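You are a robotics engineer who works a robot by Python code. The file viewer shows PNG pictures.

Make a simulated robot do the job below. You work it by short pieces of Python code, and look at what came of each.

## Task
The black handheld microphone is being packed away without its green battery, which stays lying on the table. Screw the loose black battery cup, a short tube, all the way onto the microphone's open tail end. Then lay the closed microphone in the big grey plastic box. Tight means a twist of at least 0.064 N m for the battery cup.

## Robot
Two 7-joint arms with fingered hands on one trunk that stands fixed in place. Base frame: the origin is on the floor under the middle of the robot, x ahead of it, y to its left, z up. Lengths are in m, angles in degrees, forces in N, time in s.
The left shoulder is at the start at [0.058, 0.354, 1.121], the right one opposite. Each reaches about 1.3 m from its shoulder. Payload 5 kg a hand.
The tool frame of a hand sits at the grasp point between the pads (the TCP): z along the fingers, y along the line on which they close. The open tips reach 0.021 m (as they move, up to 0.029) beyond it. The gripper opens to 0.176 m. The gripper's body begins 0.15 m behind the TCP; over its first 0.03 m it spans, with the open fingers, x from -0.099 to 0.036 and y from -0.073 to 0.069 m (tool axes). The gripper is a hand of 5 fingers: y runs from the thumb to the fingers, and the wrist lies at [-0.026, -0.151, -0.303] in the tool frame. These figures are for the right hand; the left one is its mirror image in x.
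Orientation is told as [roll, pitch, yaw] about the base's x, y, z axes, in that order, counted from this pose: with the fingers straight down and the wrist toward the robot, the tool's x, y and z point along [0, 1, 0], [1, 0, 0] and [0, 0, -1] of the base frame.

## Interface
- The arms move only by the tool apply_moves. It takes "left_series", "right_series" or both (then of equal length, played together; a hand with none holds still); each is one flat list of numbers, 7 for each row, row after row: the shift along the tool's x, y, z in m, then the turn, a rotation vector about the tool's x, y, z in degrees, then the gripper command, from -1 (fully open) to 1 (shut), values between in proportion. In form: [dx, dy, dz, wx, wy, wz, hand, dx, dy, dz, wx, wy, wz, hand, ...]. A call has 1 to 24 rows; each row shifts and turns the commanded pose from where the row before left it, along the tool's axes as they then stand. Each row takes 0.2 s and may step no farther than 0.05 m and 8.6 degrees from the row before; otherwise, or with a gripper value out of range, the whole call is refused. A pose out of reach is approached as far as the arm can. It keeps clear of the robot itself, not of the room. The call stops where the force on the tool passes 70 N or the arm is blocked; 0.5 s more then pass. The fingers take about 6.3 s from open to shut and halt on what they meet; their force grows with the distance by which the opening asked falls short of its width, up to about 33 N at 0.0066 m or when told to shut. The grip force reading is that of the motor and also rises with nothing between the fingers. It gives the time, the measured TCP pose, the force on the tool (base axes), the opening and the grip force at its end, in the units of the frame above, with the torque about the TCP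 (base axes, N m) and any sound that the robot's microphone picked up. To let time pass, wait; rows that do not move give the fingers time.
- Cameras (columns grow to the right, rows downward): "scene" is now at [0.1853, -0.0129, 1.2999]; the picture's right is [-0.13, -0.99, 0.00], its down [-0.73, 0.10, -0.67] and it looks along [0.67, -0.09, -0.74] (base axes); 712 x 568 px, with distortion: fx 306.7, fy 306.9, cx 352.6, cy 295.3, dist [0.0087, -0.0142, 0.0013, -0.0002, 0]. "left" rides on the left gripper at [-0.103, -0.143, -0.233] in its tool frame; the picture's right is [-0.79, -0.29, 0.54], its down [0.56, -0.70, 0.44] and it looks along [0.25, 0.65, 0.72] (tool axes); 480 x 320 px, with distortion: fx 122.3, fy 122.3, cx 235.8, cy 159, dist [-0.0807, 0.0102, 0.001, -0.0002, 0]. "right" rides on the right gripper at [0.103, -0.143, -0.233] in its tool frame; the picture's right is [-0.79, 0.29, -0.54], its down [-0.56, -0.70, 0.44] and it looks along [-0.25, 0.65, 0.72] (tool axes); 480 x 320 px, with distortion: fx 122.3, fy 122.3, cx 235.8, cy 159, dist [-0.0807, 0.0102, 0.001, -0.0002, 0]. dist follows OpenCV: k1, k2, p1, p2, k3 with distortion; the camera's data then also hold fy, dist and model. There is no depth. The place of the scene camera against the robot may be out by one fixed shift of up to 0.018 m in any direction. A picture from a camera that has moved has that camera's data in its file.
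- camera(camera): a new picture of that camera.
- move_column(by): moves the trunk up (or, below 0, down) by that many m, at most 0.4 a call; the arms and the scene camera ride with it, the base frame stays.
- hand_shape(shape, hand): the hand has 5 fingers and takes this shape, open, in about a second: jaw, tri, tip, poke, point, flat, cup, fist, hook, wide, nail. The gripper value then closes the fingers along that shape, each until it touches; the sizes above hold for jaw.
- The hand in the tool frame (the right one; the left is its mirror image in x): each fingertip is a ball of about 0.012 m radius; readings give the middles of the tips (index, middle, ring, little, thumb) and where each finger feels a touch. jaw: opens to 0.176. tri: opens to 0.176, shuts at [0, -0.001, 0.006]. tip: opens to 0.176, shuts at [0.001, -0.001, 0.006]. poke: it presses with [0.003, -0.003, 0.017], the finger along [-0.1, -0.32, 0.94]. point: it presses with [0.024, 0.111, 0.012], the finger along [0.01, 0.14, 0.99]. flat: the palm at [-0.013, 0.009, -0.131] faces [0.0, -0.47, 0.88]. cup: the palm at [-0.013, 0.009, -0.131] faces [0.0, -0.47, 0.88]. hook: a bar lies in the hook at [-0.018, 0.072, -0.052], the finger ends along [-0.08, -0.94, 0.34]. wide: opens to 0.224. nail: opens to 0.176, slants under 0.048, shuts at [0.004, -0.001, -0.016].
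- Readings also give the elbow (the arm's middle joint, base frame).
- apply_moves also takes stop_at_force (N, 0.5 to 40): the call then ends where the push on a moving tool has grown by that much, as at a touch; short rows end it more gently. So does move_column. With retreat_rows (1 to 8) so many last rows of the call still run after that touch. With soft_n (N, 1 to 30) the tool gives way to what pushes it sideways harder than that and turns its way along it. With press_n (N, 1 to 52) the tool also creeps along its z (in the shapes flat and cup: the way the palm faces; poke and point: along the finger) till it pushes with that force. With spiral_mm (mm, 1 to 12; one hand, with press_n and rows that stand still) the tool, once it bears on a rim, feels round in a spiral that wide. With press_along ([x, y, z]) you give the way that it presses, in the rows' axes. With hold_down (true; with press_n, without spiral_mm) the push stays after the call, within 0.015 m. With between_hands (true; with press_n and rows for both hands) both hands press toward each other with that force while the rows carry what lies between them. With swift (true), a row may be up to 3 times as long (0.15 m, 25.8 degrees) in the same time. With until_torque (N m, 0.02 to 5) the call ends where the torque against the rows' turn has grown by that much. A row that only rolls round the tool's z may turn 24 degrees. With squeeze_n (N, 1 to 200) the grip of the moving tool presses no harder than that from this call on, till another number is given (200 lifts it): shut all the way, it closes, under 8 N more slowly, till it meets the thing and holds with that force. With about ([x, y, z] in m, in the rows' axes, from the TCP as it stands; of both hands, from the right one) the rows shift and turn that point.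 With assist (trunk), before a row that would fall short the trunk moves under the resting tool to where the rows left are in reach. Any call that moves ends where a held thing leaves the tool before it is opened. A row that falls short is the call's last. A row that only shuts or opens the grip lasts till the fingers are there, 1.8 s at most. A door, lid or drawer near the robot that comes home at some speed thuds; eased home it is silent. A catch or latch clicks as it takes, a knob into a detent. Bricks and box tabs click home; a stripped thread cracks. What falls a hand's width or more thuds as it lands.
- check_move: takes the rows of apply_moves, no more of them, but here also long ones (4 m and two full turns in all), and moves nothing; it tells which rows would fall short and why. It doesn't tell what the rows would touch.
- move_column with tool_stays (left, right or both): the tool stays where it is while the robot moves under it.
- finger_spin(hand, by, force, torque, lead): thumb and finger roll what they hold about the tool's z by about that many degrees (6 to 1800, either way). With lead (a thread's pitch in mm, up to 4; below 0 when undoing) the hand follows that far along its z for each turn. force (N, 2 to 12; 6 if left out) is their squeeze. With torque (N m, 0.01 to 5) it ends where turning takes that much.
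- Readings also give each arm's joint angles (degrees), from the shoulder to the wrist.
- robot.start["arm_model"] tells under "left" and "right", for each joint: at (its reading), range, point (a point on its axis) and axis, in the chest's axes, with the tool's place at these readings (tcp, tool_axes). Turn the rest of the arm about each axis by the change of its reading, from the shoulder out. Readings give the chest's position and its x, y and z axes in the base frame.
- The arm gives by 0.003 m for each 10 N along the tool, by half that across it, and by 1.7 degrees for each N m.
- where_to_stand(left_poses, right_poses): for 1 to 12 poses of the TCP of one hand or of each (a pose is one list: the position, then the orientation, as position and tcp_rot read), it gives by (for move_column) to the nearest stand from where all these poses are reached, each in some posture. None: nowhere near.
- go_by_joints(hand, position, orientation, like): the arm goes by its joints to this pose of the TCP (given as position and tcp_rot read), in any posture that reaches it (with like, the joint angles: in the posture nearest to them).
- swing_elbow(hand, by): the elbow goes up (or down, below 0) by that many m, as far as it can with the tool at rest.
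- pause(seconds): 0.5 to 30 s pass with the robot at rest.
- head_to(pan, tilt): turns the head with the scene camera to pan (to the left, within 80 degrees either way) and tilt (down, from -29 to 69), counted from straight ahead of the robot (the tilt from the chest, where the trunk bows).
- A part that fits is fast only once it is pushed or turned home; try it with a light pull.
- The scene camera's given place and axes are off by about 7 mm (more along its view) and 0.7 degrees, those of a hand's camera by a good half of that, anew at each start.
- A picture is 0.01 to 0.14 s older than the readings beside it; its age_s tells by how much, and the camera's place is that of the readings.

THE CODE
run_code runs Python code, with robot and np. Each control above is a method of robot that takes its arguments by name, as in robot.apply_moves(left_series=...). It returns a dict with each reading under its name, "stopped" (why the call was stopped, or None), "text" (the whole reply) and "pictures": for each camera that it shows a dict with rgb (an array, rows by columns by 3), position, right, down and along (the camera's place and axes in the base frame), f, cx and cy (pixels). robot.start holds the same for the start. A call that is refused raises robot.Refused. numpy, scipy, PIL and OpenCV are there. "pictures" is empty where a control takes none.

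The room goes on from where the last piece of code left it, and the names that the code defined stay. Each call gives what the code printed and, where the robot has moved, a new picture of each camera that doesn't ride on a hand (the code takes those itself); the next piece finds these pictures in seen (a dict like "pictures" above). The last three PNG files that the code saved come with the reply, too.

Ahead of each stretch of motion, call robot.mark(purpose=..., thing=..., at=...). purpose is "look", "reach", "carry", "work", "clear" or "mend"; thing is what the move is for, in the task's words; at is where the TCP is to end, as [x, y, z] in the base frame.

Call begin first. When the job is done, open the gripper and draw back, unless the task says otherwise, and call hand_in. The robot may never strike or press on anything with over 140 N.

Request:
begin()

```text
The code runs in /workdir/runs/start0.
t: 0.0
left_position: [0.8356, 0.0691, 0.982]
left_tcp_rot: [0.0, 0.0, 0.0]
left_wrist_force: [-0.2, 0.1, -0.7]
left_torque: [-0.02, 0.03, 0.01]
left_width: 0.1757
left_finger_force: 0.1
left_shape: jaw
left_fingertips: [[-0.01, 0.1002, 0.0058], [0.0196, 0.1003, 0.0066], [0.0487, 0.1016, -0.0003], [0.0757, 0.0982, -0.0317], [0.0014, -0.1012, 0.0039]]
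left_joint angles: [77.1, 6.7, -39.4, 98.2, 26.7, -116.8, 45.8]
left_elbow: [0.5322, 0.3908, 0.9644]
right_position: [0.6403, -0.6567, 0.991]
right_tcp_rot: [0.2, 0.0, 0.0]
right_wrist_force: [-0.6, -0.4, 0.1]
right_torque: [-0.03, -0.02, -0.05]
right_width: 0.1756
right_finger_force: 0.1
right_shape: jaw
right_fingertips: [[0.0114, 0.1, 0.0059], [-0.0192, 0.1005, 0.0069], [-0.0479, 0.101, 0.0002], [-0.0754, 0.0983, -0.0322], [0.0002, -0.1005, 0.0042]]
right_joint angles: [29.0, 111.9, -12.6, 118.1, 96.2, -53.5, 27.2]
right_elbow: [0.0304, -0.8196, 1.304]
trunk travel left (down, up): [-0.282, 0.519]
chest position: [0.054, 0.0007, 1.1238]
chest axes: [[0.9866, 0.0004, -0.1632], [-0.0004, 1.0, 0.0], [0.1632, 0.0, 0.9866]]
head pan, tilt: [-7.5, 46.9]
at 0 s; pictures: scene
```

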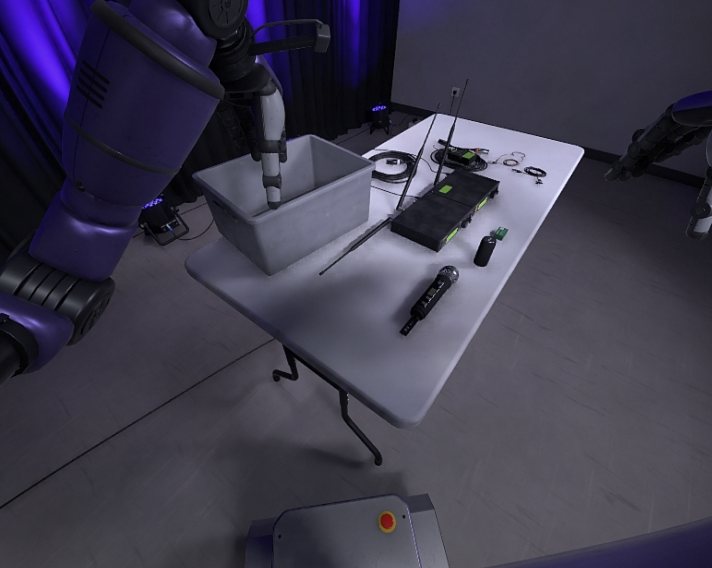

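```python
import cv2, json
from PIL import Image
print(robot.start.keys())
for k,v in robot.start.items():
    if k not in('pictures','text'): print(k,v)
print([m for m in dir(robot) if not m.startswith('_')])
P={}
for c in ['scene','left','right']:
    r=robot.camera(camera=c)
    p=r['pictures'][c]; P[c]=p
    print(c,{k:v for k,v in p.items() if k!='rgb'})
def save(img,name,s=1,box=None,gamma=1):
    a=img if box is None else img[box[1]:box[3],box[0]:box[2]]
    a=(255*(a/255.)**gamma).astype(np.uint8)
    a=cv2.resize(a,None,fx=s,fy=s,interpolation=cv2.INTER_CUBIC)
    Image.fromarray(a).save(name)
save(P['scene']['rgb'],'a.png',7,(380,210,530,350),0.6)
save(P['left']['rgb'],'b.png',2,None,0.7)
save(P['right']['rgb'],'c.png',2,None,0.7)
```

```text
dict_keys(['stopped', 'text', 't', 'left_position', 'left_tcp_rot', 'left_wrist_force', 'left_torque', 'left_width', 'left_finger_force', 'left_shape', 'left_fingertips', 'left_joint angles', 'left_elbow', 'right_position', 'right_tcp_rot', 'right_wrist_force', 'right_torque', 'right_width', 'right_finger_force', 'right_shape', 'right_fingertips', 'right_joint angles', 'right_elbow', 'trunk travel left (down, up)', 'chest position', 'chest axes', 'head pan, tilt', 'pictures', 'arm_model'])
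stopped None
t 0.0
left_position [0.8356, 0.0691, 0.982]
left_tcp_rot [0.0, 0.0, 0.0]
left_wrist_force [-0.2, 0.1, -0.7]
left_torque [-0.02, 0.03, 0.01]
left_width 0.1757
left_finger_force 0.1
left_shape jaw
left_fingertips [[-0.01, 0.1002, 0.0058], [0.0196, 0.1003, 0.0066], [0.0487, 0.1016, -0.0003], [0.0757, 0.0982, -0.0317], [0.0014, -0.1012, 0.0039]]
left_joint angles [77.1, 6.7, -39.4, 98.2, 26.7, -116.8, 45.8]
left_elbow [0.5322, 0.3908, 0.9644]
right_position [0.6403, -0.6567, 0.991]
right_tcp_rot [0.2, 0.0, 0.0]
right_wrist_force [-0.6, -0.4, 0.1]
right_torque [-0.03, -0.02, -0.05]
right_width 0.1756
right_finger_force 0.1
right_shape jaw
right_fingertips [[0.0114, 0.1, 0.0059], [-0.0192, 0.1005, 0.0069], [-0.0479, 0.101, 0.0002], [-0.0754, 0.0983, -0.0322], [0.0002, -0.1005, 0.0042]]
right_joint angles [29.0, 111.9, -12.6, 118.1, 96.2, -53.5, 27.2]
right_elbow [0.0304, -0.8196, 1.304]
trunk travel left (down, up) [-0.282, 0.519]
chest position [0.054, 0.0007, 1.1238]
chest axes [[0.9866, 0.0004, -0.1632], [-0.0004, 1.0, 0.0], [0.1632, 0.0, 0.9866]]
head pan, tilt [-7.5, 46.9]
arm_model {'left': {'at': [77.12, 6.7, -39.37, 98.17, 26.73, -116.78, 45.84], 'range': [[-66.0, 170.0], [-23.0, 147.0], [-147.0, 147.0], [2.0, 144.0], [-164.0, 164.0], [-115.0, 115.0], [-172.0, 172.0]], 'point': [[0.0039, 0.2684, -0.0015], [0.0039, 0.3542, -0.0015], [0.1494, 0.3717, -0.0325], [0.4974, 0.3893, -0.0778], [0.5477, 0.2959, 0.031], [0.577, 0.0953, 0.2699], [0.6173, 0.0953, 0.2325]], 'axis': [[0.0, -1.0, 0.0], [0.2088, 0.0, 0.978], [-0.9713, -0.1167, 0.2074], [-0.0442, -0.7678, -0.6391], [-0.0934, 0.6401, -0.7626], [-0.4868, -0.6975, -0.5259], [-0.7332, -0.001, 0.68]], 'slides': [False, False, False, False, False, False, False], 'tcp': [0.7788, 0.0693, -0.0014], 'tool_axes': [[-0.0015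, 1.0, -0.0001], [0.9843, 0.0015, 0.1763], [0.1763, 0.0001, -0.9843]]}, 'right': {'at': [28.99, 111.92, -12.56, 118.1, 96.25, -53.5, 27.16], 'range': [[-66.0, 170.0], [-23.0, 147.0], [-147.0, 147.0], [2.0, 144.0], [-164.0, 164.0], [-115.0, 115.0], [-172.0, 172.0]], 'point': [[0.0039, -0.2683, -0.0015], [0.0039, -0.3541, -0.0014], [-0.0239, -0.493, 0.0471], [-0.0539, -0.8202, 0.1716], [0.0926, -0.7978, 0.2054], [0.3817, -0.6833, 0.2433], [0.4221, -0.6832, 0.2059]], 'axis': [[0.0, -1.0, 0.0], [-0.8677, 0.0, -0.4971], [-0.1856, -0.9277, 0.3239], [-0.2615, 0.3644, 0.8938], [0.9229, 0.3654, 0.1211], [0.3093, -0.8911, 0.332], [0.7332, 0.0011, -0.68]], 'slides': [False, False, False, False, False, False, False], 'tcp': [0.5835, -0.6564, -0.0279], 'tool_axes': [[0.0013, 1.0, 0.003], [0.9843, -0.0018, 0.1763], [0.1764, 0.0028, -0.9843]]}}
['Refused', 'start']
scene {'position': array([ 0.1853, -0.0129,  1.2999]), 'right': array([-0.1306, -0.9914,  0.0019]), 'down': array([-0.7342,  0.0955, -0.6722]), 'along': array([ 0.6662, -0.0891, -0.7404]), 'f': 306.7, 'cx': 352.6, 'cy': 295.3, 'fy': 306.9, 'dist': array([ 0.0087, -0.0142,  0.0013, -0.0002,  0.    ]), 'model': 'radial', 'age_s': 0.079}
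left {'position': array([ 0.6954, -0.0333,  1.2146]), 'right': array([-0.2851, -0.7915, -0.5406]), 'down': array([-0.7036,  0.5559, -0.4426]), 'along': array([ 0.6508,  0.2542, -0.7155]), 'f': 122.3, 'cx': 235.8, 'cy': 159.0, 'fy': 122.3, 'dist': array([-0.0807,  0.0102,  0.001 , -0.0002,  0.    ]), 'model': 'radial', 'age_s': 0.079}
right {'position': array([ 0.4977, -0.5544,  1.2263]), 'right': array([ 0.2868, -0.7931,  0.5374]), 'down': array([-0.7042, -0.5549, -0.443 ]), 'along': array([ 0.6495, -0.2513, -0.7176]), 'f': 122.3, 'cx': 235.8, 'cy': 159.0, 'fy': 122.3, 'dist': array([-0.0807,  0.0102,  0.001 , -0.0002,  0.    ]), 'model': 'radial', 'age_s': 0.095}
at 0 s; pictures: a.png, b.png, c.png
```

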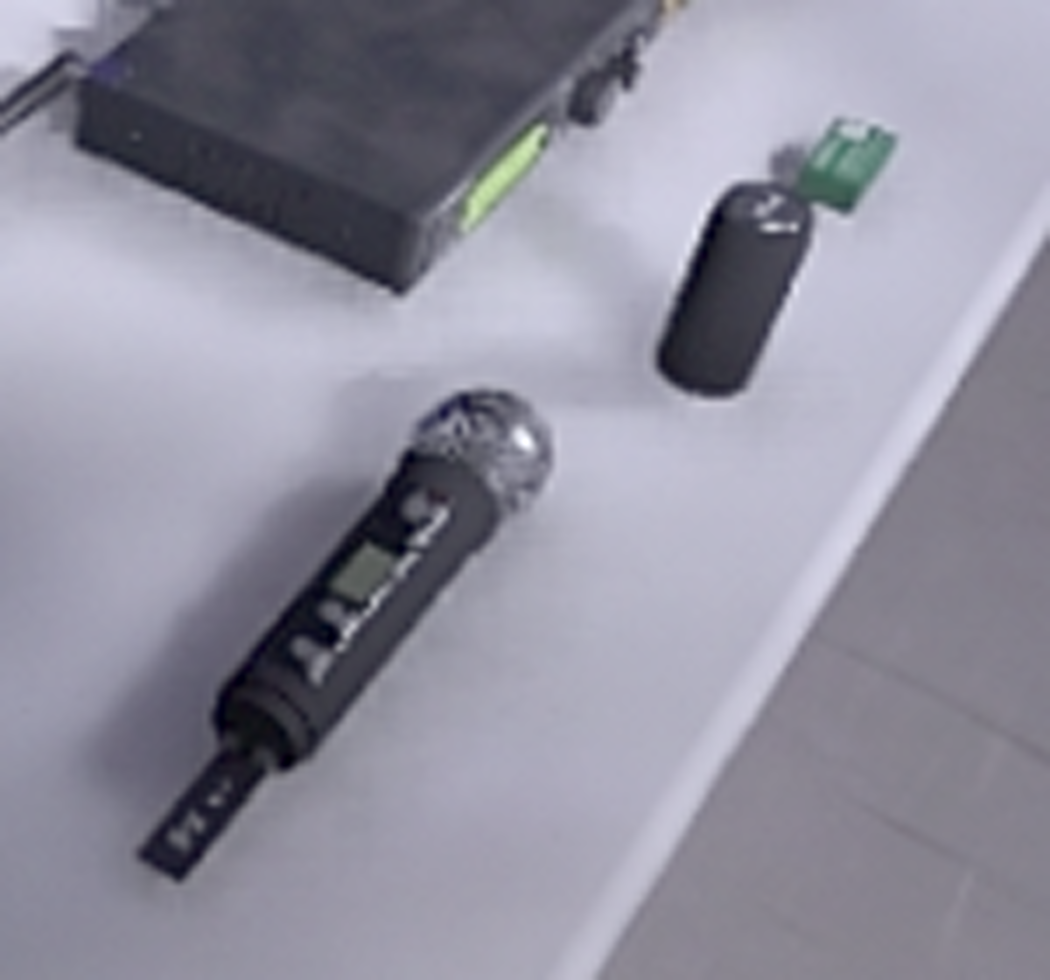

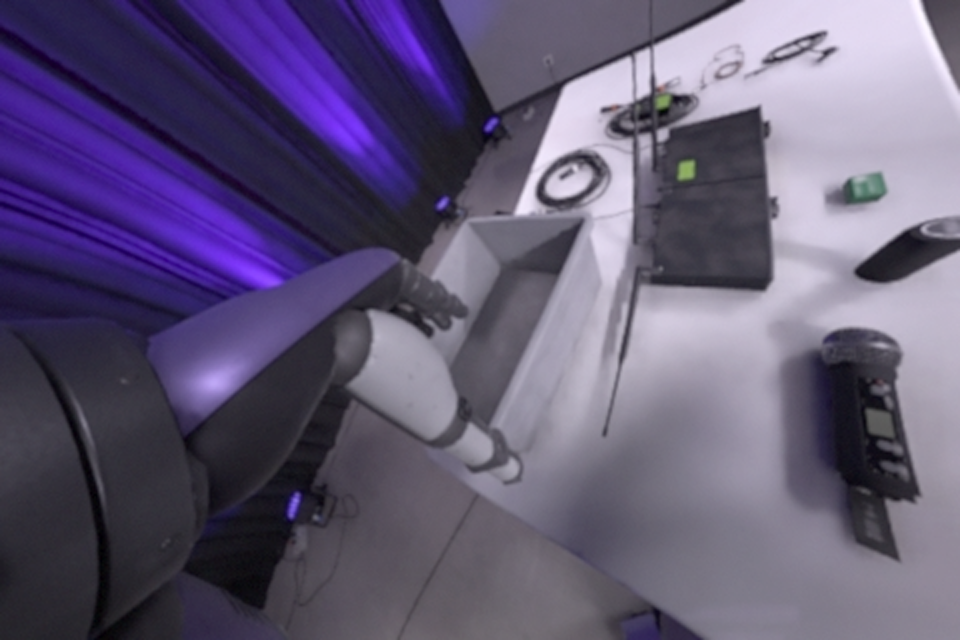

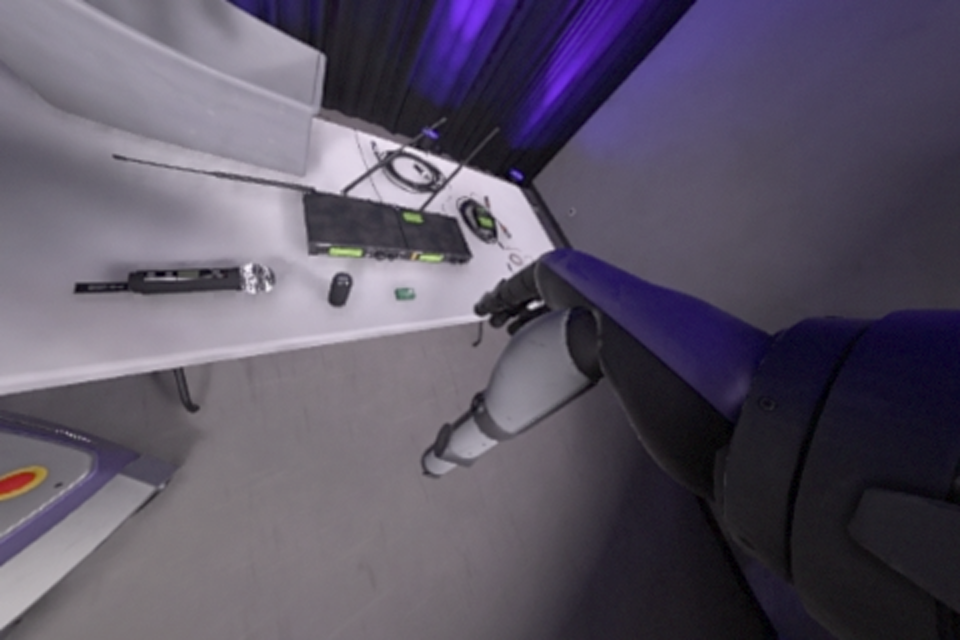

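```python
def avg(c,n=6):
    ims=[]
    for i in range(n):
        p=robot.camera(camera=c)['pictures'][c]; ims.append(p['rgb'].astype(float))
    p=dict(p); p['rgb']=np.mean(ims,0); p['std']=np.std(ims,0).mean()
    return p
for c in P: P[c]=avg(c); print(P[c]['std'])
P0=dict(P)
def K(p): return np.array([[p['f'],0,p['cx']],[0,p['fy'],p['cy']],[0,0,1]])
def Rc(p): return np.array([p['right'],p['down'],p['along']]).T
def ray(p,uv):
    x=cv2.undistortPointsIter(np.array([[uv]],float),K(p),p['dist'],None,None,(3,100,1e-9))[0,0]
    d=Rc(p)@np.array([x[0],x[1],1]); return d/np.linalg.norm(d)
def proj(p,X):
    X=np.atleast_2d(X).astype(float); c=(X-p['position'])@Rc(p)
    return cv2.projectPoints(c,np.zeros(3),np.zeros(3),K(p),p['dist'])[0][:,0]
def onz(p,uv,z):
    d=ray(p,uv); return p['position']+d*(z-p['position'][2])/d[2]
def tri(obs):
    A=np.zeros((3,3));b=np.zeros(3)
    for p,uv in obs:
        d=ray(p,uv);M=np.eye(3)-np.outer(d,d);A+=M;b+=M@p['position']
    X=np.linalg.solve(A,b)
    return X,[np.round(proj(p,X)[0]-uv,1) for p,uv in obs]
def crop(p,name,box,s,gamma=0.6,grid=10,pts=None):
    a=p['rgb'][box[1]:box[3],box[0]:box[2]]
    a=(255*(np.clip(a,0,255)/255.)**gamma).astype(np.uint8)
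    a=cv2.resize(a,None,fx=s,fy=s,interpolation=cv2.INTER_CUBIC)
    if grid:
        for u in range(-(-box[0]//grid)*grid,box[2],grid):
            x=int((u-box[0]+.5)*s); cv2.line(a,(x,0),(x,8),(255,255,0),1); cv2.putText(a,str(u),(x-12,20),0,0.35,(255,0,0),1)
            for v in range(-(-box[1]//grid)*grid,box[3],grid):
                y=int((v-box[1]+.5)*s); cv2.circle(a,(x,y),1,(255,255,0),-1)
        for v in range(-(-box[1]//grid)*grid,box[3],grid):
            y=int((v-box[1]+.5)*s); cv2.putText(a,str(v),(2,y+4),0,0.35,(255,0,0),1)
    if pts is not None:
        for u,v in pts:
            cv2.circle(a,(int((u-box[0]+.5)*s),int((v-box[1]+.5)*s)),1,(255,0,0),-1)
    Image.fromarray(a).save(name)
crop(P['scene'],'a.png',(390,215,520,345),8)
crop(P['left'],'b.png',(380,75,480,290),6)
crop(P['right'],'c.png',(25,85,225,170),7)
```

```text
0.6634117760352486
3.1185728944240436
2.645559077119287
at 0 s; pictures: a.png, b.png, c.png
```

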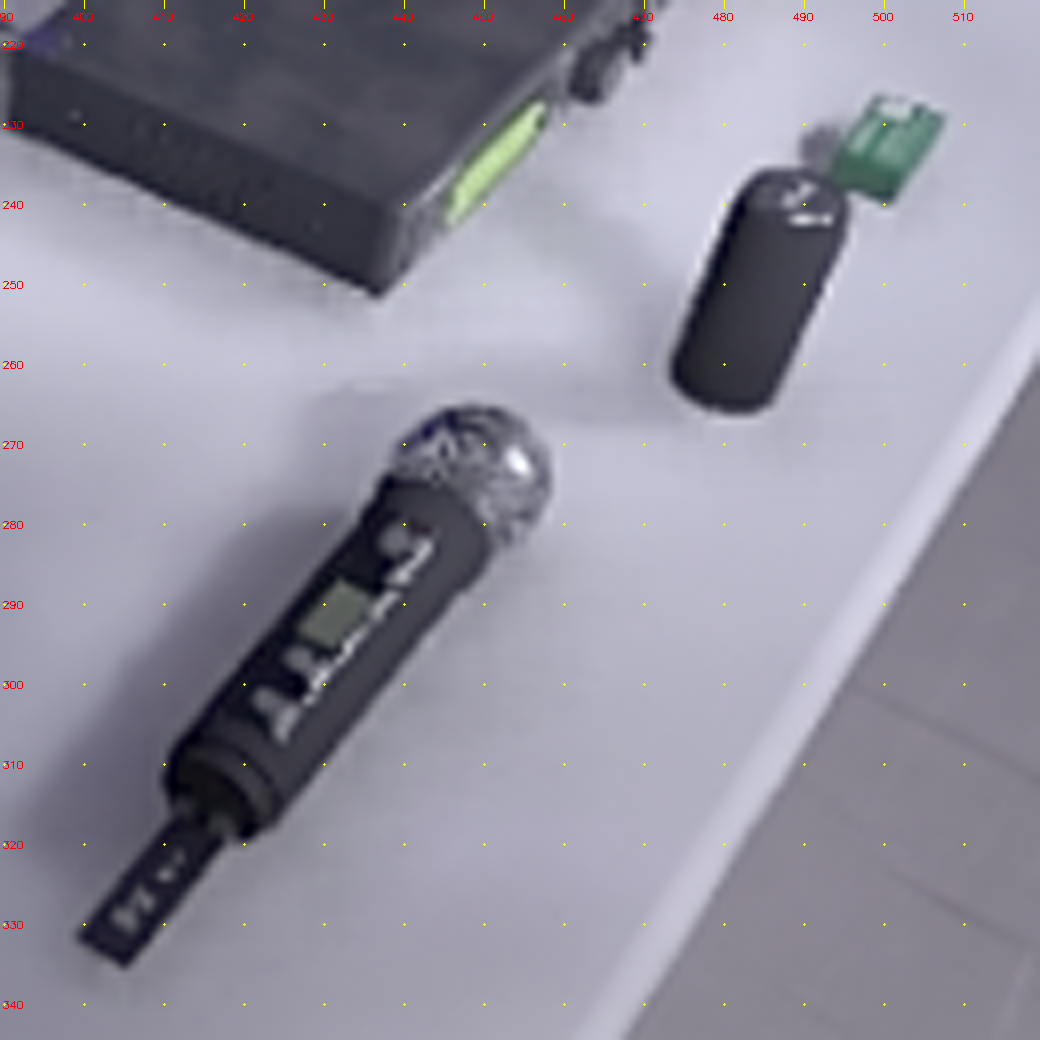

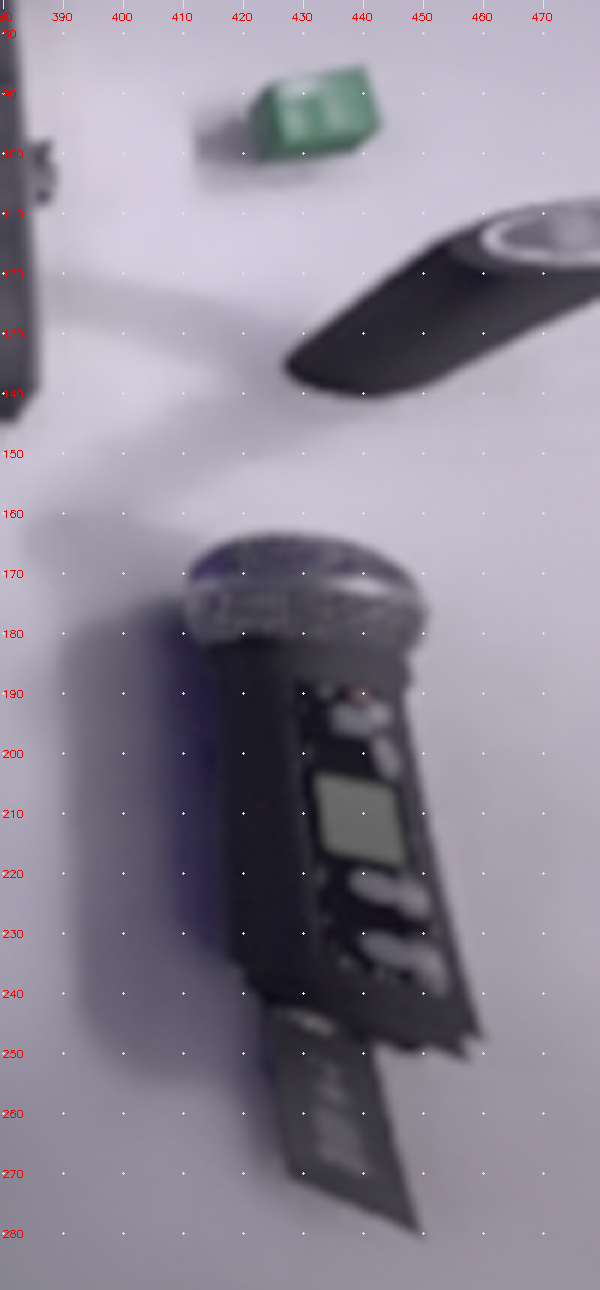

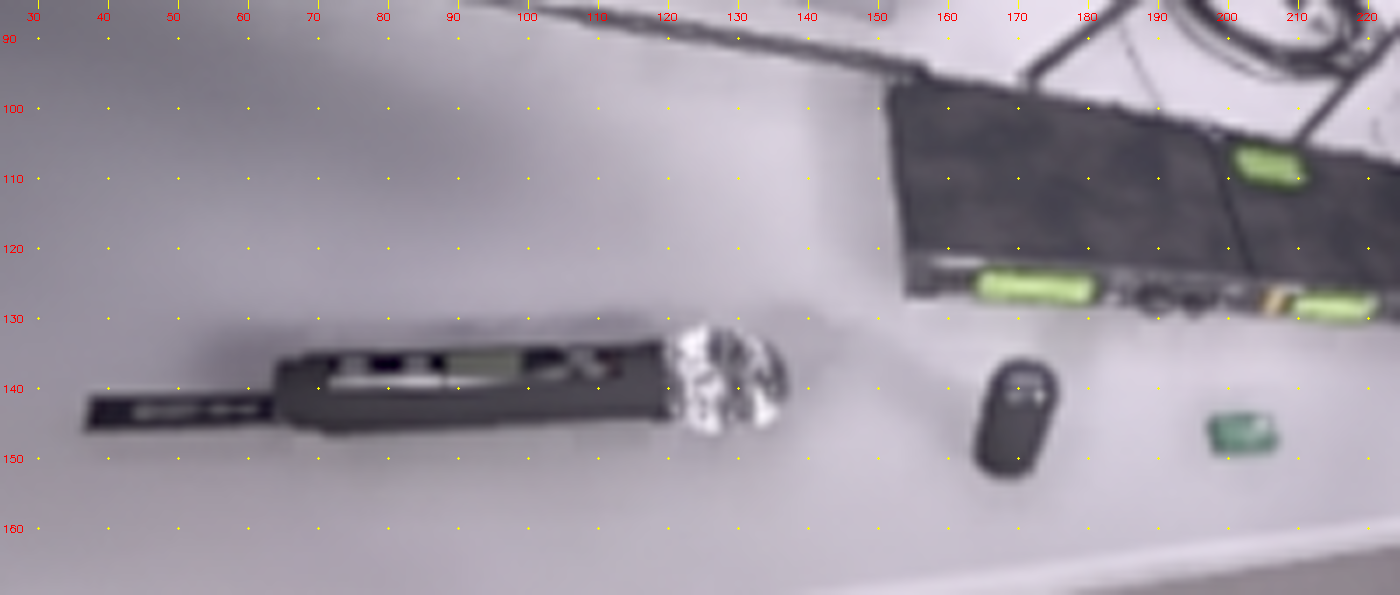

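```python
np.set_printoptions(precision=4,suppress=True,linewidth=150)
S,L,R=P['scene'],P['left'],P['right']
F={
'lcd':[(S,(431.3,291.5)),(L,(439.5,211)),(R,(93.7,136.3))],
'ball':[(S,(448.5,275)),(L,(430,175)),(R,(127.5,138.7))],
'trayL':[(S,(399,331.3)),(L,(427.7,270.3)),(R,(37.3,141))],
'trayR':[(S,(405,335.3)),(L,(449.5,280)),(R,(36.6,146))],
'cuptop':[(S,(489.3,239.5)),(L,(474,113.5)),(R,(171,140))],
'batt':[(S,(501,231.5)),(L,(433,92.5)),(R,(202,145.8))],
'rxcorner':[(S,(437,251.5)),(L,(382,145)),(R,(154,127))],
}
for k,o in F.items():
    print(k,*tri(o)); print('    LR',tri(o[1:])[0],'SL',tri(o[:2])[0],'SR',tri([o[0],o[2]])[0])
crop(S,'a.png',(170,110,420,300),5,grid=20)
crop(L,'b.png',(180,80,400,260),5,grid=20)
crop(R,'c.png',(0,0,260,200),5,grid=20)
```

```text
lcd [ 0.6382 -0.2552  0.7848] [array([-0.3, -0.3]), array([0.2, 0. ]), array([0. , 0.2])]
    LR [ 0.6385 -0.2548  0.7852] SL [ 0.6382 -0.2559  0.7836] SR [ 0.6379 -0.2553  0.7851]
ball [ 0.6964 -0.3182  0.7729] [array([-0.8,  0. ]), array([ 1.1, -0.2]), array([0.1, 0.1])]
    LR [ 0.6969 -0.317   0.7721] SL [ 0.697  -0.3194  0.7712] SR [ 0.695  -0.3189  0.7749]
trayL [ 0.5611 -0.1646  0.7515] [array([-0.5, -0.1]), array([1. , 0.6]), array([0.5, 0.1])]
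    LR [ 0.5614 -0.164   0.7515] SL [ 0.5615 -0.1653  0.75  ] SR [ 0.5603 -0.165   0.7526]
trayR [ 0.5495 -0.176   0.7514] [array([-0. , -0.3]), array([-0.3,  0.1]), array([0. , 0.2])]
    LR [ 0.5498 -0.1762  0.7522] SL [ 0.5493 -0.1764  0.7505] SR [ 0.5494 -0.1758  0.7513]
cuptop [ 0.7639 -0.4387  0.818 ] [array([-0.7,  0.2]), array([2.7, 0.3]), array([ 0.7, -0.3])]
    LR [ 0.7644 -0.4379  0.8171] SL [ 0.767  -0.4424  0.8153] SR [ 0.7601 -0.4383  0.8208]
batt [ 0.8668 -0.5394  0.7603] [array([-1.2, -0.2]), array([1.7, 0.1]), array([0.5, 0. ])]
    LR [ 0.868  -0.5378  0.7597] SL [ 0.8723 -0.5472  0.7541] SR [ 0.8606 -0.5379  0.7652]
rxcorner [ 0.814  -0.332   0.7493] [array([-0.7,  0. ]), array([0.7, 0.1]), array([ 0.3, -0. ])]
    LR [ 0.8146 -0.331   0.7485] SL [ 0.8165 -0.3344  0.7464] SR [ 0.8111 -0.3325  0.7519]
at 0 s; pictures: a.png, b.png, c.png
```

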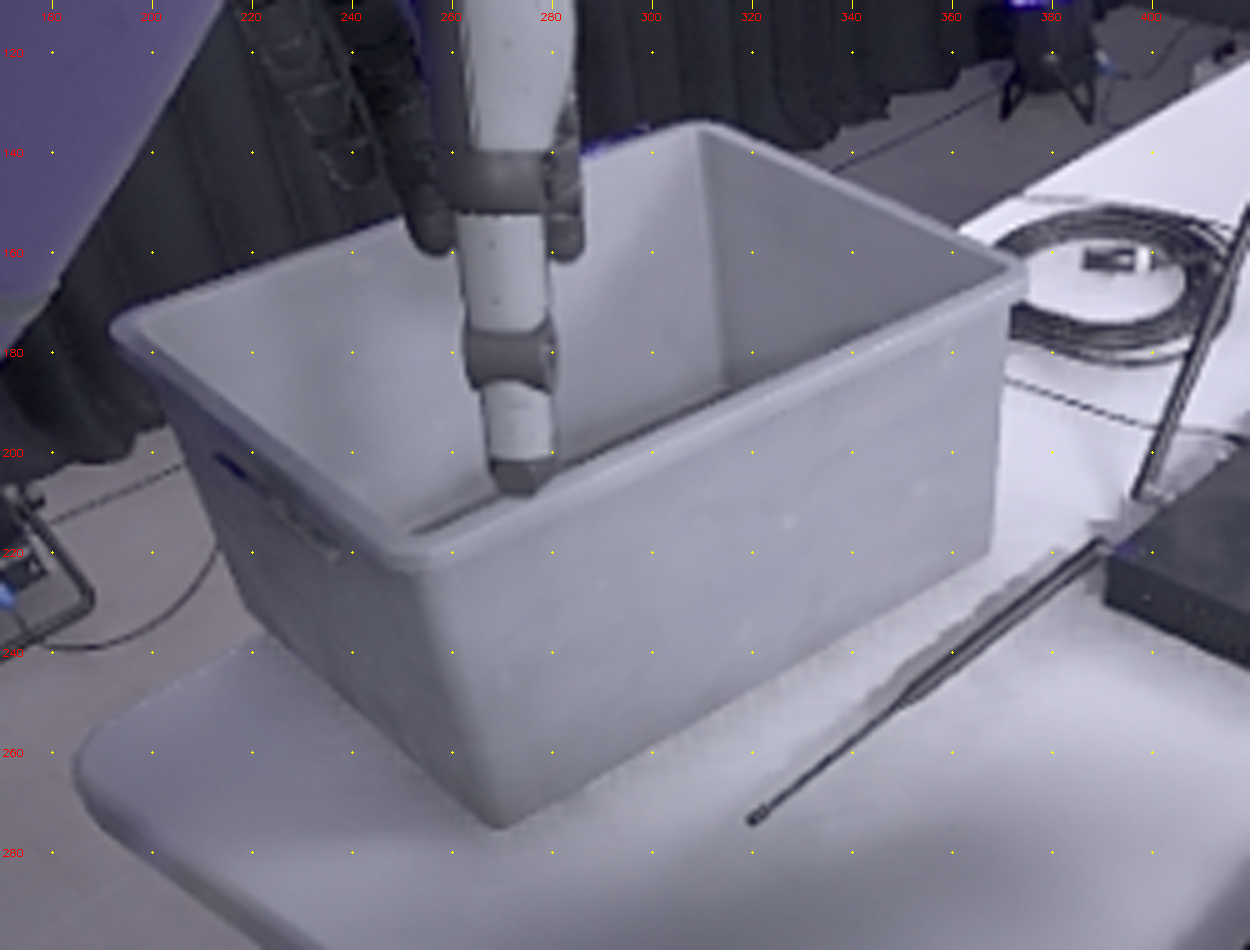

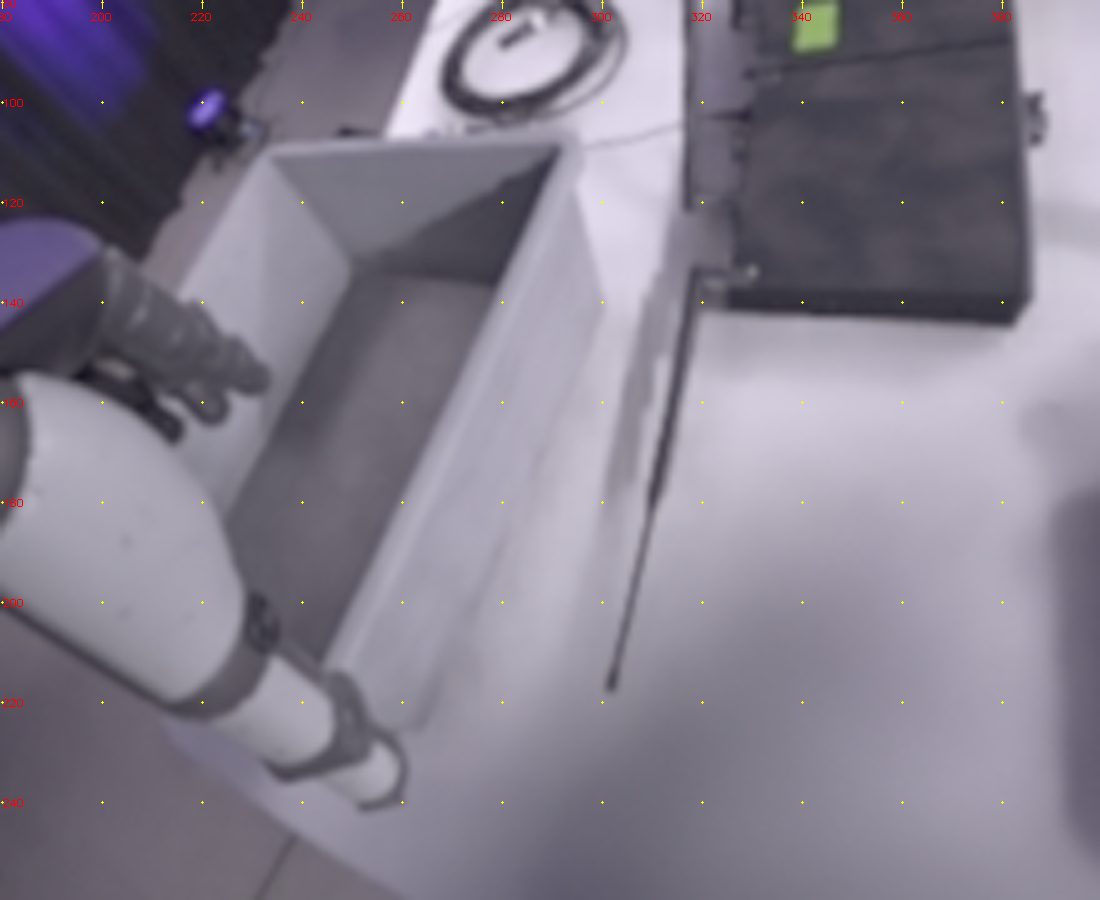

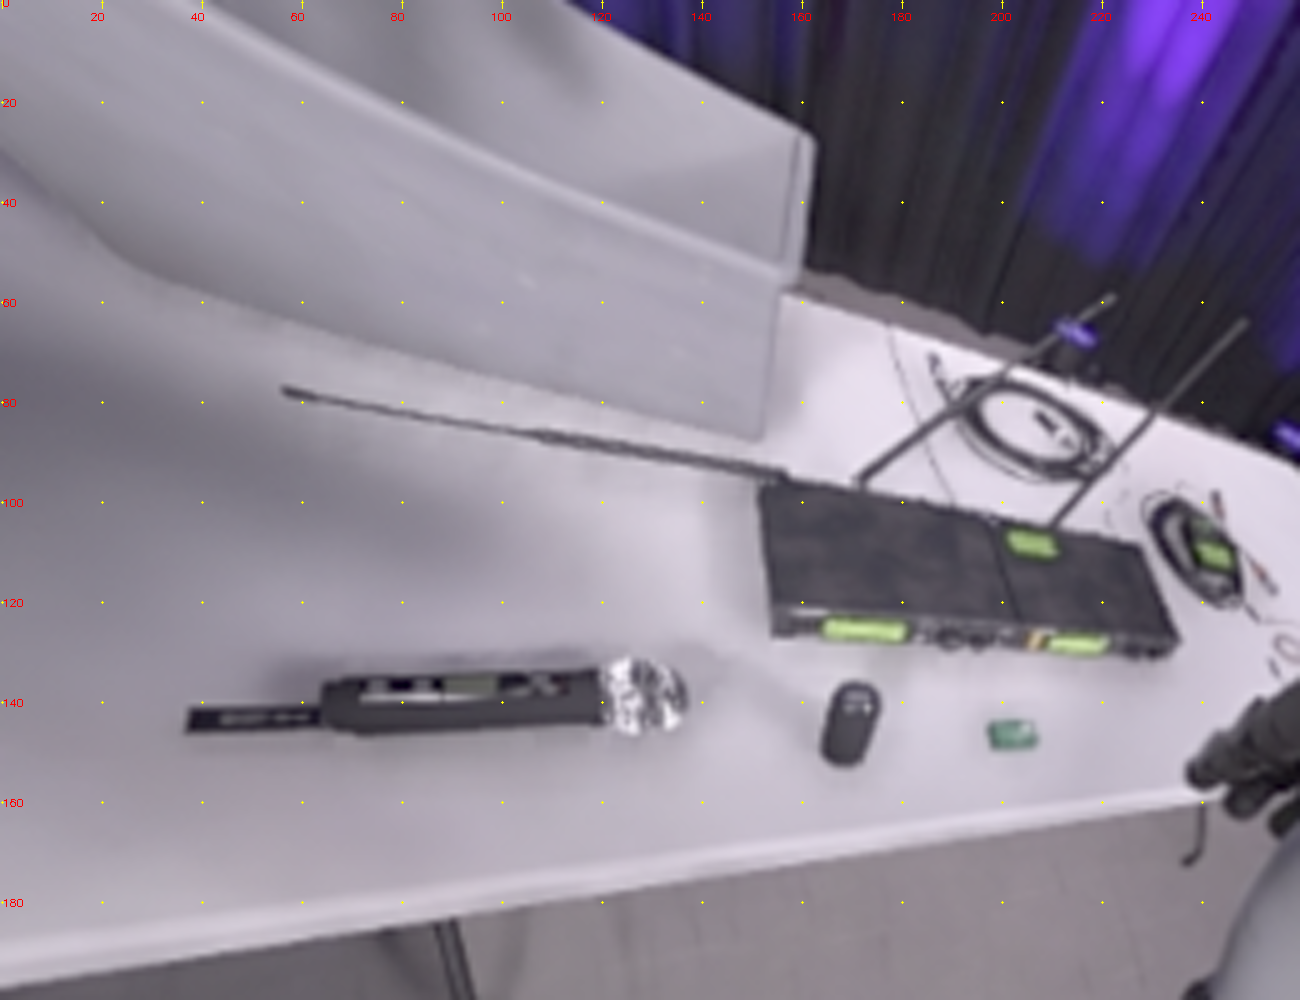

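```python
from scipy.spatial.transform import Rotation as Rot, Slerp
from scipy.optimize import least_squares
R0=np.array([[0,1,0],[1,0,0],[0,0,-1.]]).T
def Rm(rpy): return Rot.from_euler('xyz',rpy,degrees=True).as_matrix()@R0
def rpy(Rx): return Rot.from_matrix(Rx@R0.T).as_euler('xyz',degrees=True)
def pose(r,h): return np.array(r[h+'_position']),Rm(r[h+'_tcp_rot'])
B={'rimFR':[(S,(372,162.5)),(L,(292,108)),(R,(155.5,53))],
'rimFL':[(S,(309.5,136)),(L,(233.5,110.5)),(R,(159.5,26.5))],
'botFR':[(S,(367.5,219.5)),(L,(300.3,141.5)),(R,(152,87.5))],
'botNR':[(S,(269.5,275)),(L,(264,225)),(R,(26,53))],
'floorFL':[(S,(314.5,187)),(L,(250,132))],
'anttip':[(S,(320,274)),(L,(302,217)),(R,(56.5,77.5))]}
for k,o in B.items(): print(k,*tri(o))
zr=tri(B['rimFR'])[0][2]
for uv in [(198,175),(251,217),(372,162.5),(309.5,136)]: print(onz(S,uv,zr))
st=robot.start
pts=[]
for h in ['left','right']:
    p,Rx=pose(st,h); T=np.array(st[h+'_fingertips'])@Rx.T+p
    print(h,proj(S,T),proj(P[h],T)); pts+=list(proj(S,T))
crop(S,'a.png',(590,120,712,260),6,pts=pts)
for h,n,bx in [('left','b.png',(190,130,290,250)),('right','c.png',(190,130,290,250))]:
    p,Rx=pose(st,h); T=np.array(st[h+'_fingertips'])@Rx.T+p
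    crop(P[h],n,bx,7,pts=proj(P[h],T))
def row(p0,Ra,p1,Rb,g):
    return list(Ra.T@(np.array(p1)-p0))+list(Rot.from_matrix(Ra.T@Rb).as_rotvec(degrees=True))+[g]
def chk(h,poses,r=None):
    p,Rx=pose(r or st,h); rows=[]
    for q,Rq in poses:
        rows+=row(p,Rx,q,Rq,-1); p,Rx=np.array(q),Rq
    try: print(h,robot.check_move(**{h+'_series':[float(x) for x in rows]})['text'])
    except robot.Refused as e: print('refused',e)
def Rside(h,phi):
    z=np.array([np.cos(np.radians(phi)),np.sin(np.radians(phi)),0]); x=np.array([0,0,1. if h=='right' else -1.])
    return np.array([x,np.cross(z,x),z]).T
chk('left',[((0.63,-0.25,0.9),Rm([0,0,-136])),((0.63,-0.25,0.77),Rm([0,0,-136])),((0.63,-0.25,0.87),Rm([0,0,-136])),((0.55,-0.2,0.95),Rside('left',-90)),((0.93,0.13,1.05),Rm([0,0,45])),((0.93,0.13,0.78),Rm([0,0,45]))])
chk('right',[((0.764,-0.438,0.9),Rm([0,0,30])),((0.764,-0.438,0.8),Rm([0,0,30])),((0.55,-0.2,1.15),Rm([0,0,60])),((0.55,-0.2,1.05),Rm([0,0,60]))])
chk('right',[((0.63,-0.25,0.9),Rm([0,0,44])),((0.63,-0.25,0.77),Rm([0,0,44])),((0.63,-0.25,0.87),Rm([0,0,44])),((0.58,-0.2,0.93),Rside('right',70)),((0.93,0.13,1.05),Rm([0,0,45])),((0.93,0.13,0.78),Rm([0,0,45]))])
chk('left',[((0.764,-0.438,0.9),Rm([0,0,-50])),((0.764,-0.438,0.8),Rm([0,0,-50])),((0.58,-0.2,1.15),Rm([0,0,-60])),((0.58,-0.2,1.05),Rm([0,0,-60]))])
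```

```text
rimFR [ 0.9992 -0.1708  0.9233] [array([-1.2,  0.8]), array([ 1. , -0.3]), array([ 0.4, -0.5])]
rimFL [ 1.2128 -0.0103  0.9247] [array([-0.7, -0.7]), array([ 0.3, -0.4]), array([-0.2,  0.5])]
botFR [ 0.998  -0.165   0.7462] [array([-1.1, -0.2]), array([ 0.3, -1.3]), array([-0.7,  0.7])]
botNR [0.7788 0.1252 0.7487] [array([-0.5,  0.1]), array([ 0.3, -0.4]), array([-0.7, -0.3])]
floorFL [ 1.2354 -0.0095  0.7391] [array([-0.9, -0.1]), array([ 0.5, -0.2])]
anttip [ 0.7458 -0.0044  0.77  ] [array([-0.5, -0.6]), array([0.2, 0.1]), array([0.2, 0.5])]
[0.9896 0.2811 0.9233]
[0.7784 0.1291 0.9233]
[ 1.0033 -0.1749  0.9233]
[ 1.2106 -0.0124  0.9233]
left [[281.4557 158.6903]
 [268.9414 159.7026]
 [255.8649 157.2406]
 [240.4321 144.6875]
 [272.8827 203.3238]] [[231.3372 154.7222]
 [223.5959 160.5256]
 [214.5823 164.6264]
 [200.3897 166.1349]
 [254.3649 231.5398]]
right [[609.148  176.8261]
 [621.2558 176.5214]
 [634.6619 172.9381]
 [656.7933 158.489 ]
 [692.8175 231.7286]] [[239.9697 154.3044]
 [247.899  160.1954]
 [256.631  164.4183]
 [271.0772 165.6995]
 [216.9268 229.4372]]
left every row is in reach
left fingertips at the last pose, as now bent (base frame): [[1.008, 0.194, 0.776], [0.986, 0.215, 0.775], [0.966, 0.236, 0.782], [0.945, 0.253, 0.814], [0.858, 0.059, 0.778]]
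right every row is in reach
right fingertips at the last pose, as now bent (base frame): [[0.589, -0.108, 1.045], [0.615, -0.123, 1.044], [0.64, -0.137, 1.051], [0.662, -0.153, 1.083], [0.497, -0.287, 1.047]]
right right hand would fall short: row 4, 5, 6 (row 4: joint 4 at its end (1 is at the shoulder); short by 0.007 m and 6.0 degrees; another posture of the arm reaches the last pose; with assist the robot looks for a place from which the rows are in reach)
right fingertips at the last pose, as now bent (base frame): [[0.992, 0.208, 0.775], [1.013, 0.186, 0.774], [1.034, 0.166, 0.781], [1.051, 0.145, 0.813], [0.857, 0.058, 0.777]]
left left hand would fall short: row 1, 2 (row 1: joint 2 at its end (1 is at the shoulder); short by 0.009 m and 1.0 degrees; another posture of the arm reaches the last pose; with assist the robot looks for a place from which the rows are in reach)
left fingertips at the last pose, as now bent (base frame): [[0.62, -0.292, 1.046], [0.646, -0.277, 1.045], [0.672, -0.263, 1.052], [0.694, -0.247, 1.084], [0.529, -0.113, 1.048]]
at 0 s; pictures: scene, a.png, b.png, c.png
```

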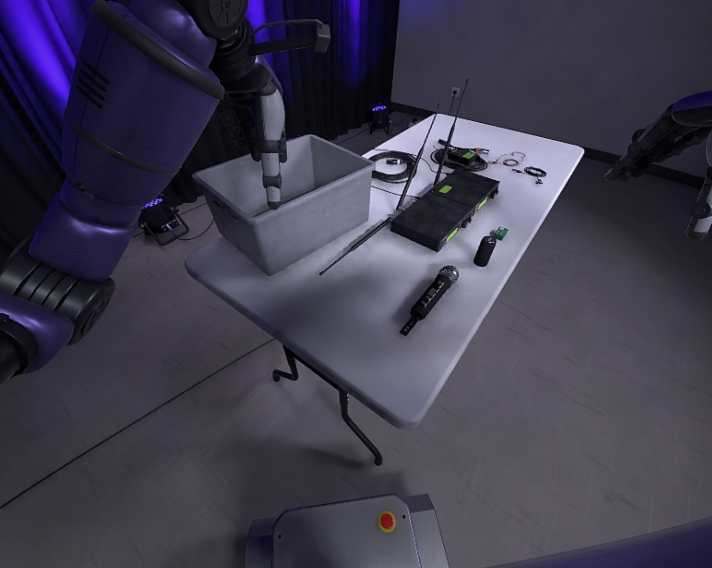

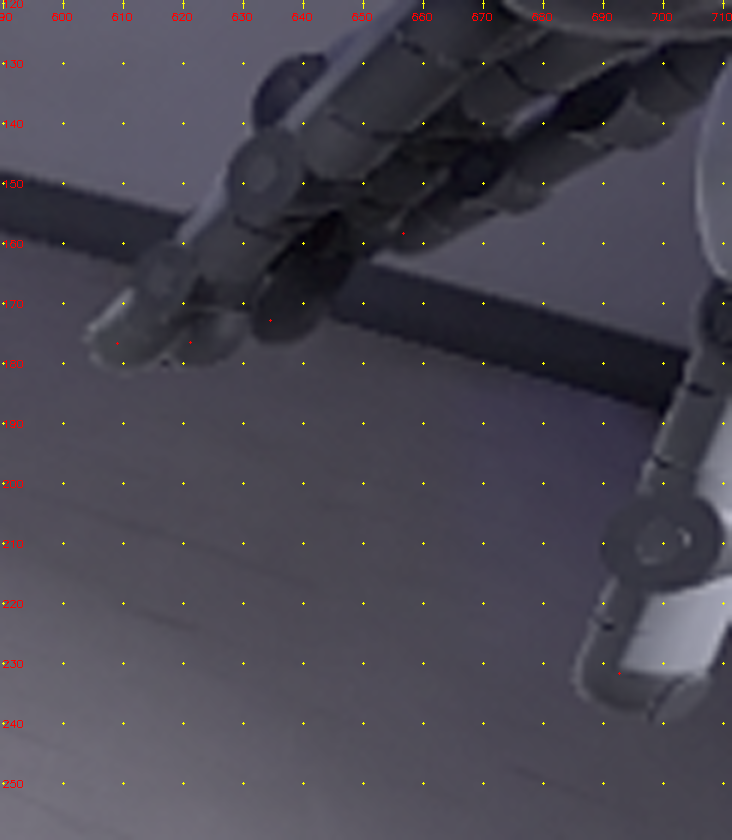

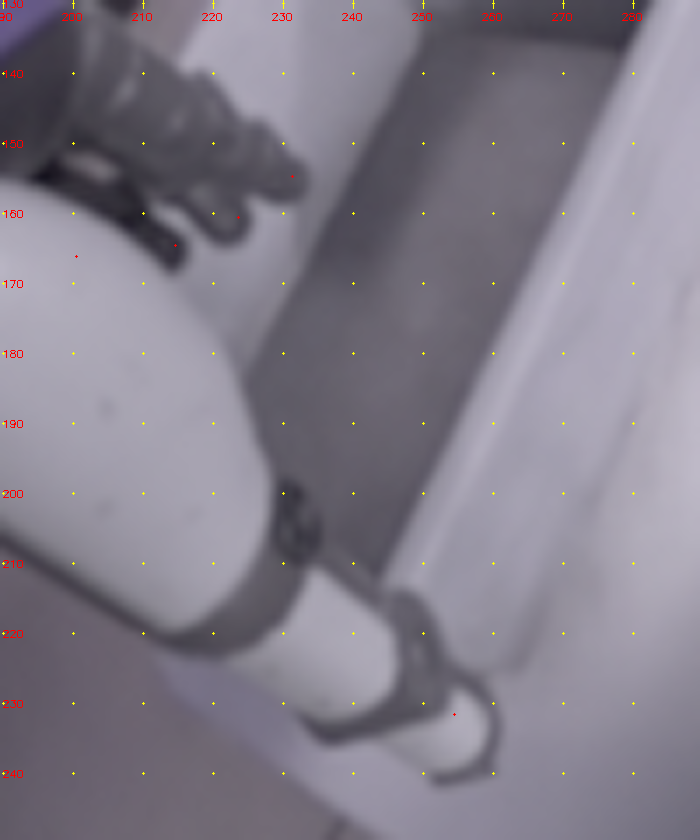

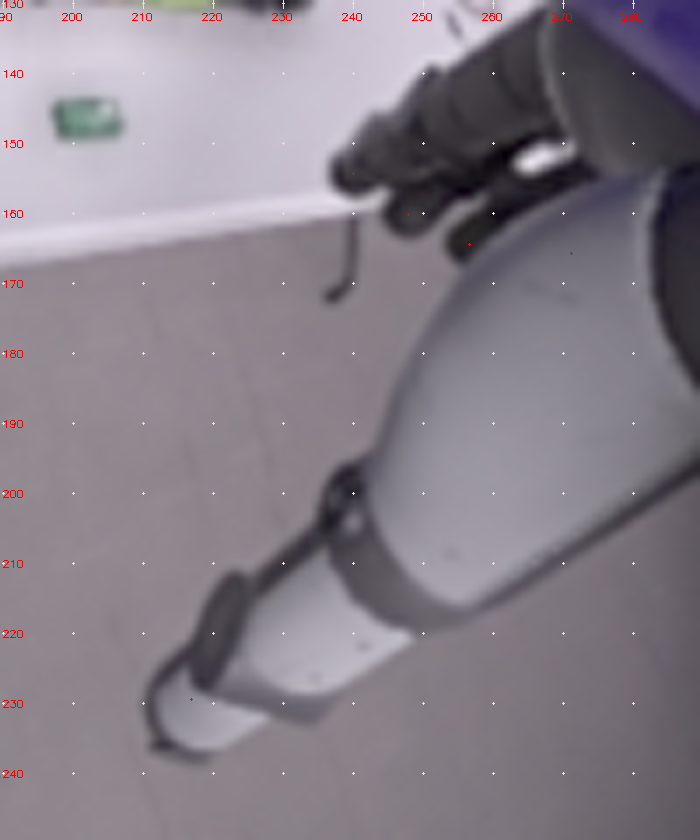

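```python
from scipy.ndimage import map_coordinates
def unit(v): v=np.array(v,float); return v/np.linalg.norm(v)
def adj(p,e):
    q=dict(p); Rr=Rc(p)@Rot.from_rotvec(e[3:6]).as_matrix()
    q['position']=p['position']+Rc(p)@e[:3]; q['right'],q['down'],q['along']=Rr.T; return q
def side(p,a,d,s,r,sg):
    c=a+d*s; w=p['position']-c; w=w-d*(w@d); D=np.linalg.norm(w); w/=D
    return c+r*(r/D*w+sg*np.sqrt(1-(r/D)**2)*np.cross(d,w))
def rim(p,a,d,s,r,ang):
    c=a+d*s; w=p['position']-c; w=unit(w-d*(w@d)); t=np.radians(ang)
    return c+r*(np.cos(t)*w+np.sin(t)*np.cross(d,w))
def sph(p,c,d,r,ang):
    w=p['position']-c; D=np.linalg.norm(w); w/=D; u=unit(d-w*(d@w)); t=np.radians(ang)
    return c+r*(r/D*w+np.sqrt(1-(r/D)**2)*(np.cos(t)*u+np.sin(t)*np.cross(w,u)))
def edge(p,uv,n,w=3,minc=8):
    g=p.setdefault('gray',p['rgb'].mean(2)); t=np.arange(-w-2,w+2.01,0.1)
    U=uv[0]+t*n[0];V=uv[1]+t*n[1]
    if U.min()<0 or V.min()<0 or U.max()>g.shape[1]-1 or V.max()>g.shape[0]-1: return None
    I=map_coordinates(g,[V,U],order=1); dI=I[10:]-I[:-10]; tt=t[5:-5]
    m=np.abs(tt)<=w; i=np.argmax(np.where(m,dI,-1e9))
    if dI[i]<minc: return None
    k=np.abs(tt-tt[i])<=1.3; ww=np.clip(dI[k]-0.25*dI[i],0,None)
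    return uv+n*(ww@tt[k]/ww.sum())
def meas(p,f,u,du,inside,w=3,minc=8):
    q=proj(p,[f(u),f(u+du),inside]); t=unit(q[1]-q[0]); n=np.array([t[1],-t[0]])
    if n@(q[0]-q[2])<0: n=-n
    e=edge(p,q[0],n,w,minc); return None if e is None else (e,n)
# params: ball centre(3), az, el, rbody, rball, cup x,y, rcup, ztable
def micax(x): return x[:3],np.array([np.cos(x[3])*np.cos(x[4]),np.sin(x[3])*np.cos(x[4]),np.sin(x[4])])
Z=np.array([0,0,1.])
def feat(p,x,kind,u,sg):
    a,d=micax(x); cb=np.array([x[7],x[8],x[10]])
    if kind=='ms': return side(p,a,d,u,x[5],sg),a+d*u
    if kind=='mb': return sph(p,a,d,x[6],u),a
    if kind=='cs': return side(p,cb,Z,u,x[9],sg),cb+Z*u
    if kind=='cr': return rim(p,cb,Z,0,x[9],u),cb+Z*0.02
spec=[('ms',u,sg) for u in np.arange(0.045,0.13,0.006) for sg in(1,-1)]+[('mb',u,0) for u in range(100,261,15)]+[('cs',u,sg) for u in np.arange(0.006,0.055,0.006) for sg in(1,-1)]+[('cr',u,0) for u in range(-75,76,15)]
x=np.array([0.6964,-0.318,0.772,np.radians(133.7),np.radians(-2.5),0.018,0.024,0.763,-0.438,0.0175,0.747]+[0.]*18)
CI={'scene':0,'left':1,'right':2}
views=[(c,P0[c],spec) for c in CI]
PT=[[(c,p,uv) for (p,uv),c in zip(o,CI)] for k,o in {**F,**B}.items() if k in('lcd','trayL','trayR','rxcorner','rimFR','rimFL','anttip','batt','botFR')]
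def fit0(x,views,PT):
  for it in range(3):
    M=[]
    for vi,(c,p,sp) in enumerate(views):
        p.setdefault('gray',p['rgb'].mean(2)); q=adj(p,x[11+6*CI[c]:])
        for kind,u,sg in sp:
            m=meas(q,lambda u:feat(q,x,kind,u,sg)[0],u,1e-3 if kind[1]=='s' else 1,feat(q,x,kind,u,sg)[1],3 if it==0 else 1.5)
            if m: M.append((vi,kind,u,sg,*m))
    def res(x):
        Q=[adj(p,x[11+6*CI[c]:]) for c,p,_ in views]
        r=[(proj(Q[vi],feat(Q[vi],x,k,u,sg)[0])[0]-e)@n/0.4 for vi,k,u,sg,e,n in M]
        for o in PT:
            oo=[(adj(p,x[11+6*CI[c]:]),uv) for c,p,uv in o]; X=tri(oo)[0]
            for q,uv in oo: r+=list((proj(q,X)[0]-uv)/0.5)
        sig=np.array([.004,.004,.006,.007,.007,.007]+[.0023,.0023,.003,.004,.004,.004]*2)
        return np.r_[r,x[11:]/sig]
    o=least_squares(res,x,loss='soft_l1',x_scale=0.001,max_nfev=12); x=o.x
  return x,M,o
x,M,o=fit0(x,views,PT); x0fit=x
print(x[:11],np.degrees(x[3:5])); print(x[11:].reshape(3,6)); print(np.sqrt(np.diag(np.linalg.inv(o.jac.T@o.jac)))[:11], np.std(o.fun))
a,d=micax(x)
for (c,p,_),n,bx,s in zip(views,['a.png','b.png','c.png'],[(390,215,520,345),(380,75,480,290),(25,85,225,170)],[8,6,7]):
    q=adj(p,x[11+6*CI[c]:]); X=[feat(q,x,*f)[0] for f in spec]
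    X+=[rim(q,a,d,s_,r_,t) for s_,r_ in[(0.14,x[5]),(0.15,0.016)] for t in range(-90,91,15)]
    X+=[rim(q,np.array([x[7],x[8],x[10]]),Z,0.072,0.014,t) for t in range(0,360,20)]
    crop(p,n,bx,s,pts=proj(q,X),grid=0,gamma=0.5)
for o_ in PT[:3]:
    X=tri([(adj(p,x[11+6*CI[c]:]),uv) for c,p,uv in o_])[0]; yy=unit(np.cross(Z,d)); print(X,(X-a)@np.array([d,yy,np.cross(d,yy)]).T)
```

```text
[ 0.7026 -0.3192  0.7676  2.3462 -0.0517  0.0184  0.0234  0.7651 -0.4359  0.0179  0.7415] [134.4266  -2.9642]
[[ 0.0011  0.0014  0.0002  0.0002 -0.0057 -0.0025]
 [ 0.0001  0.      0.0007  0.0006 -0.0016  0.0033]
 [ 0.0002 -0.0005 -0.0008 -0.0024  0.0015 -0.0017]]
[0.0026 0.0022 0.0042 0.0041 0.0073 0.0002 0.0005 0.003  0.0024 0.0002 0.0046] 0.6847869391241357
[ 0.6388 -0.2537  0.7822] [ 0.0905 -0.0003  0.0194]
[ 0.5614 -0.163   0.7489] [ 0.211  -0.0085 -0.0078]
[ 0.5496 -0.1745  0.7488] [ 0.2111  0.0079 -0.0079]
at 0 s; pictures: a.png, b.png, c.png
```

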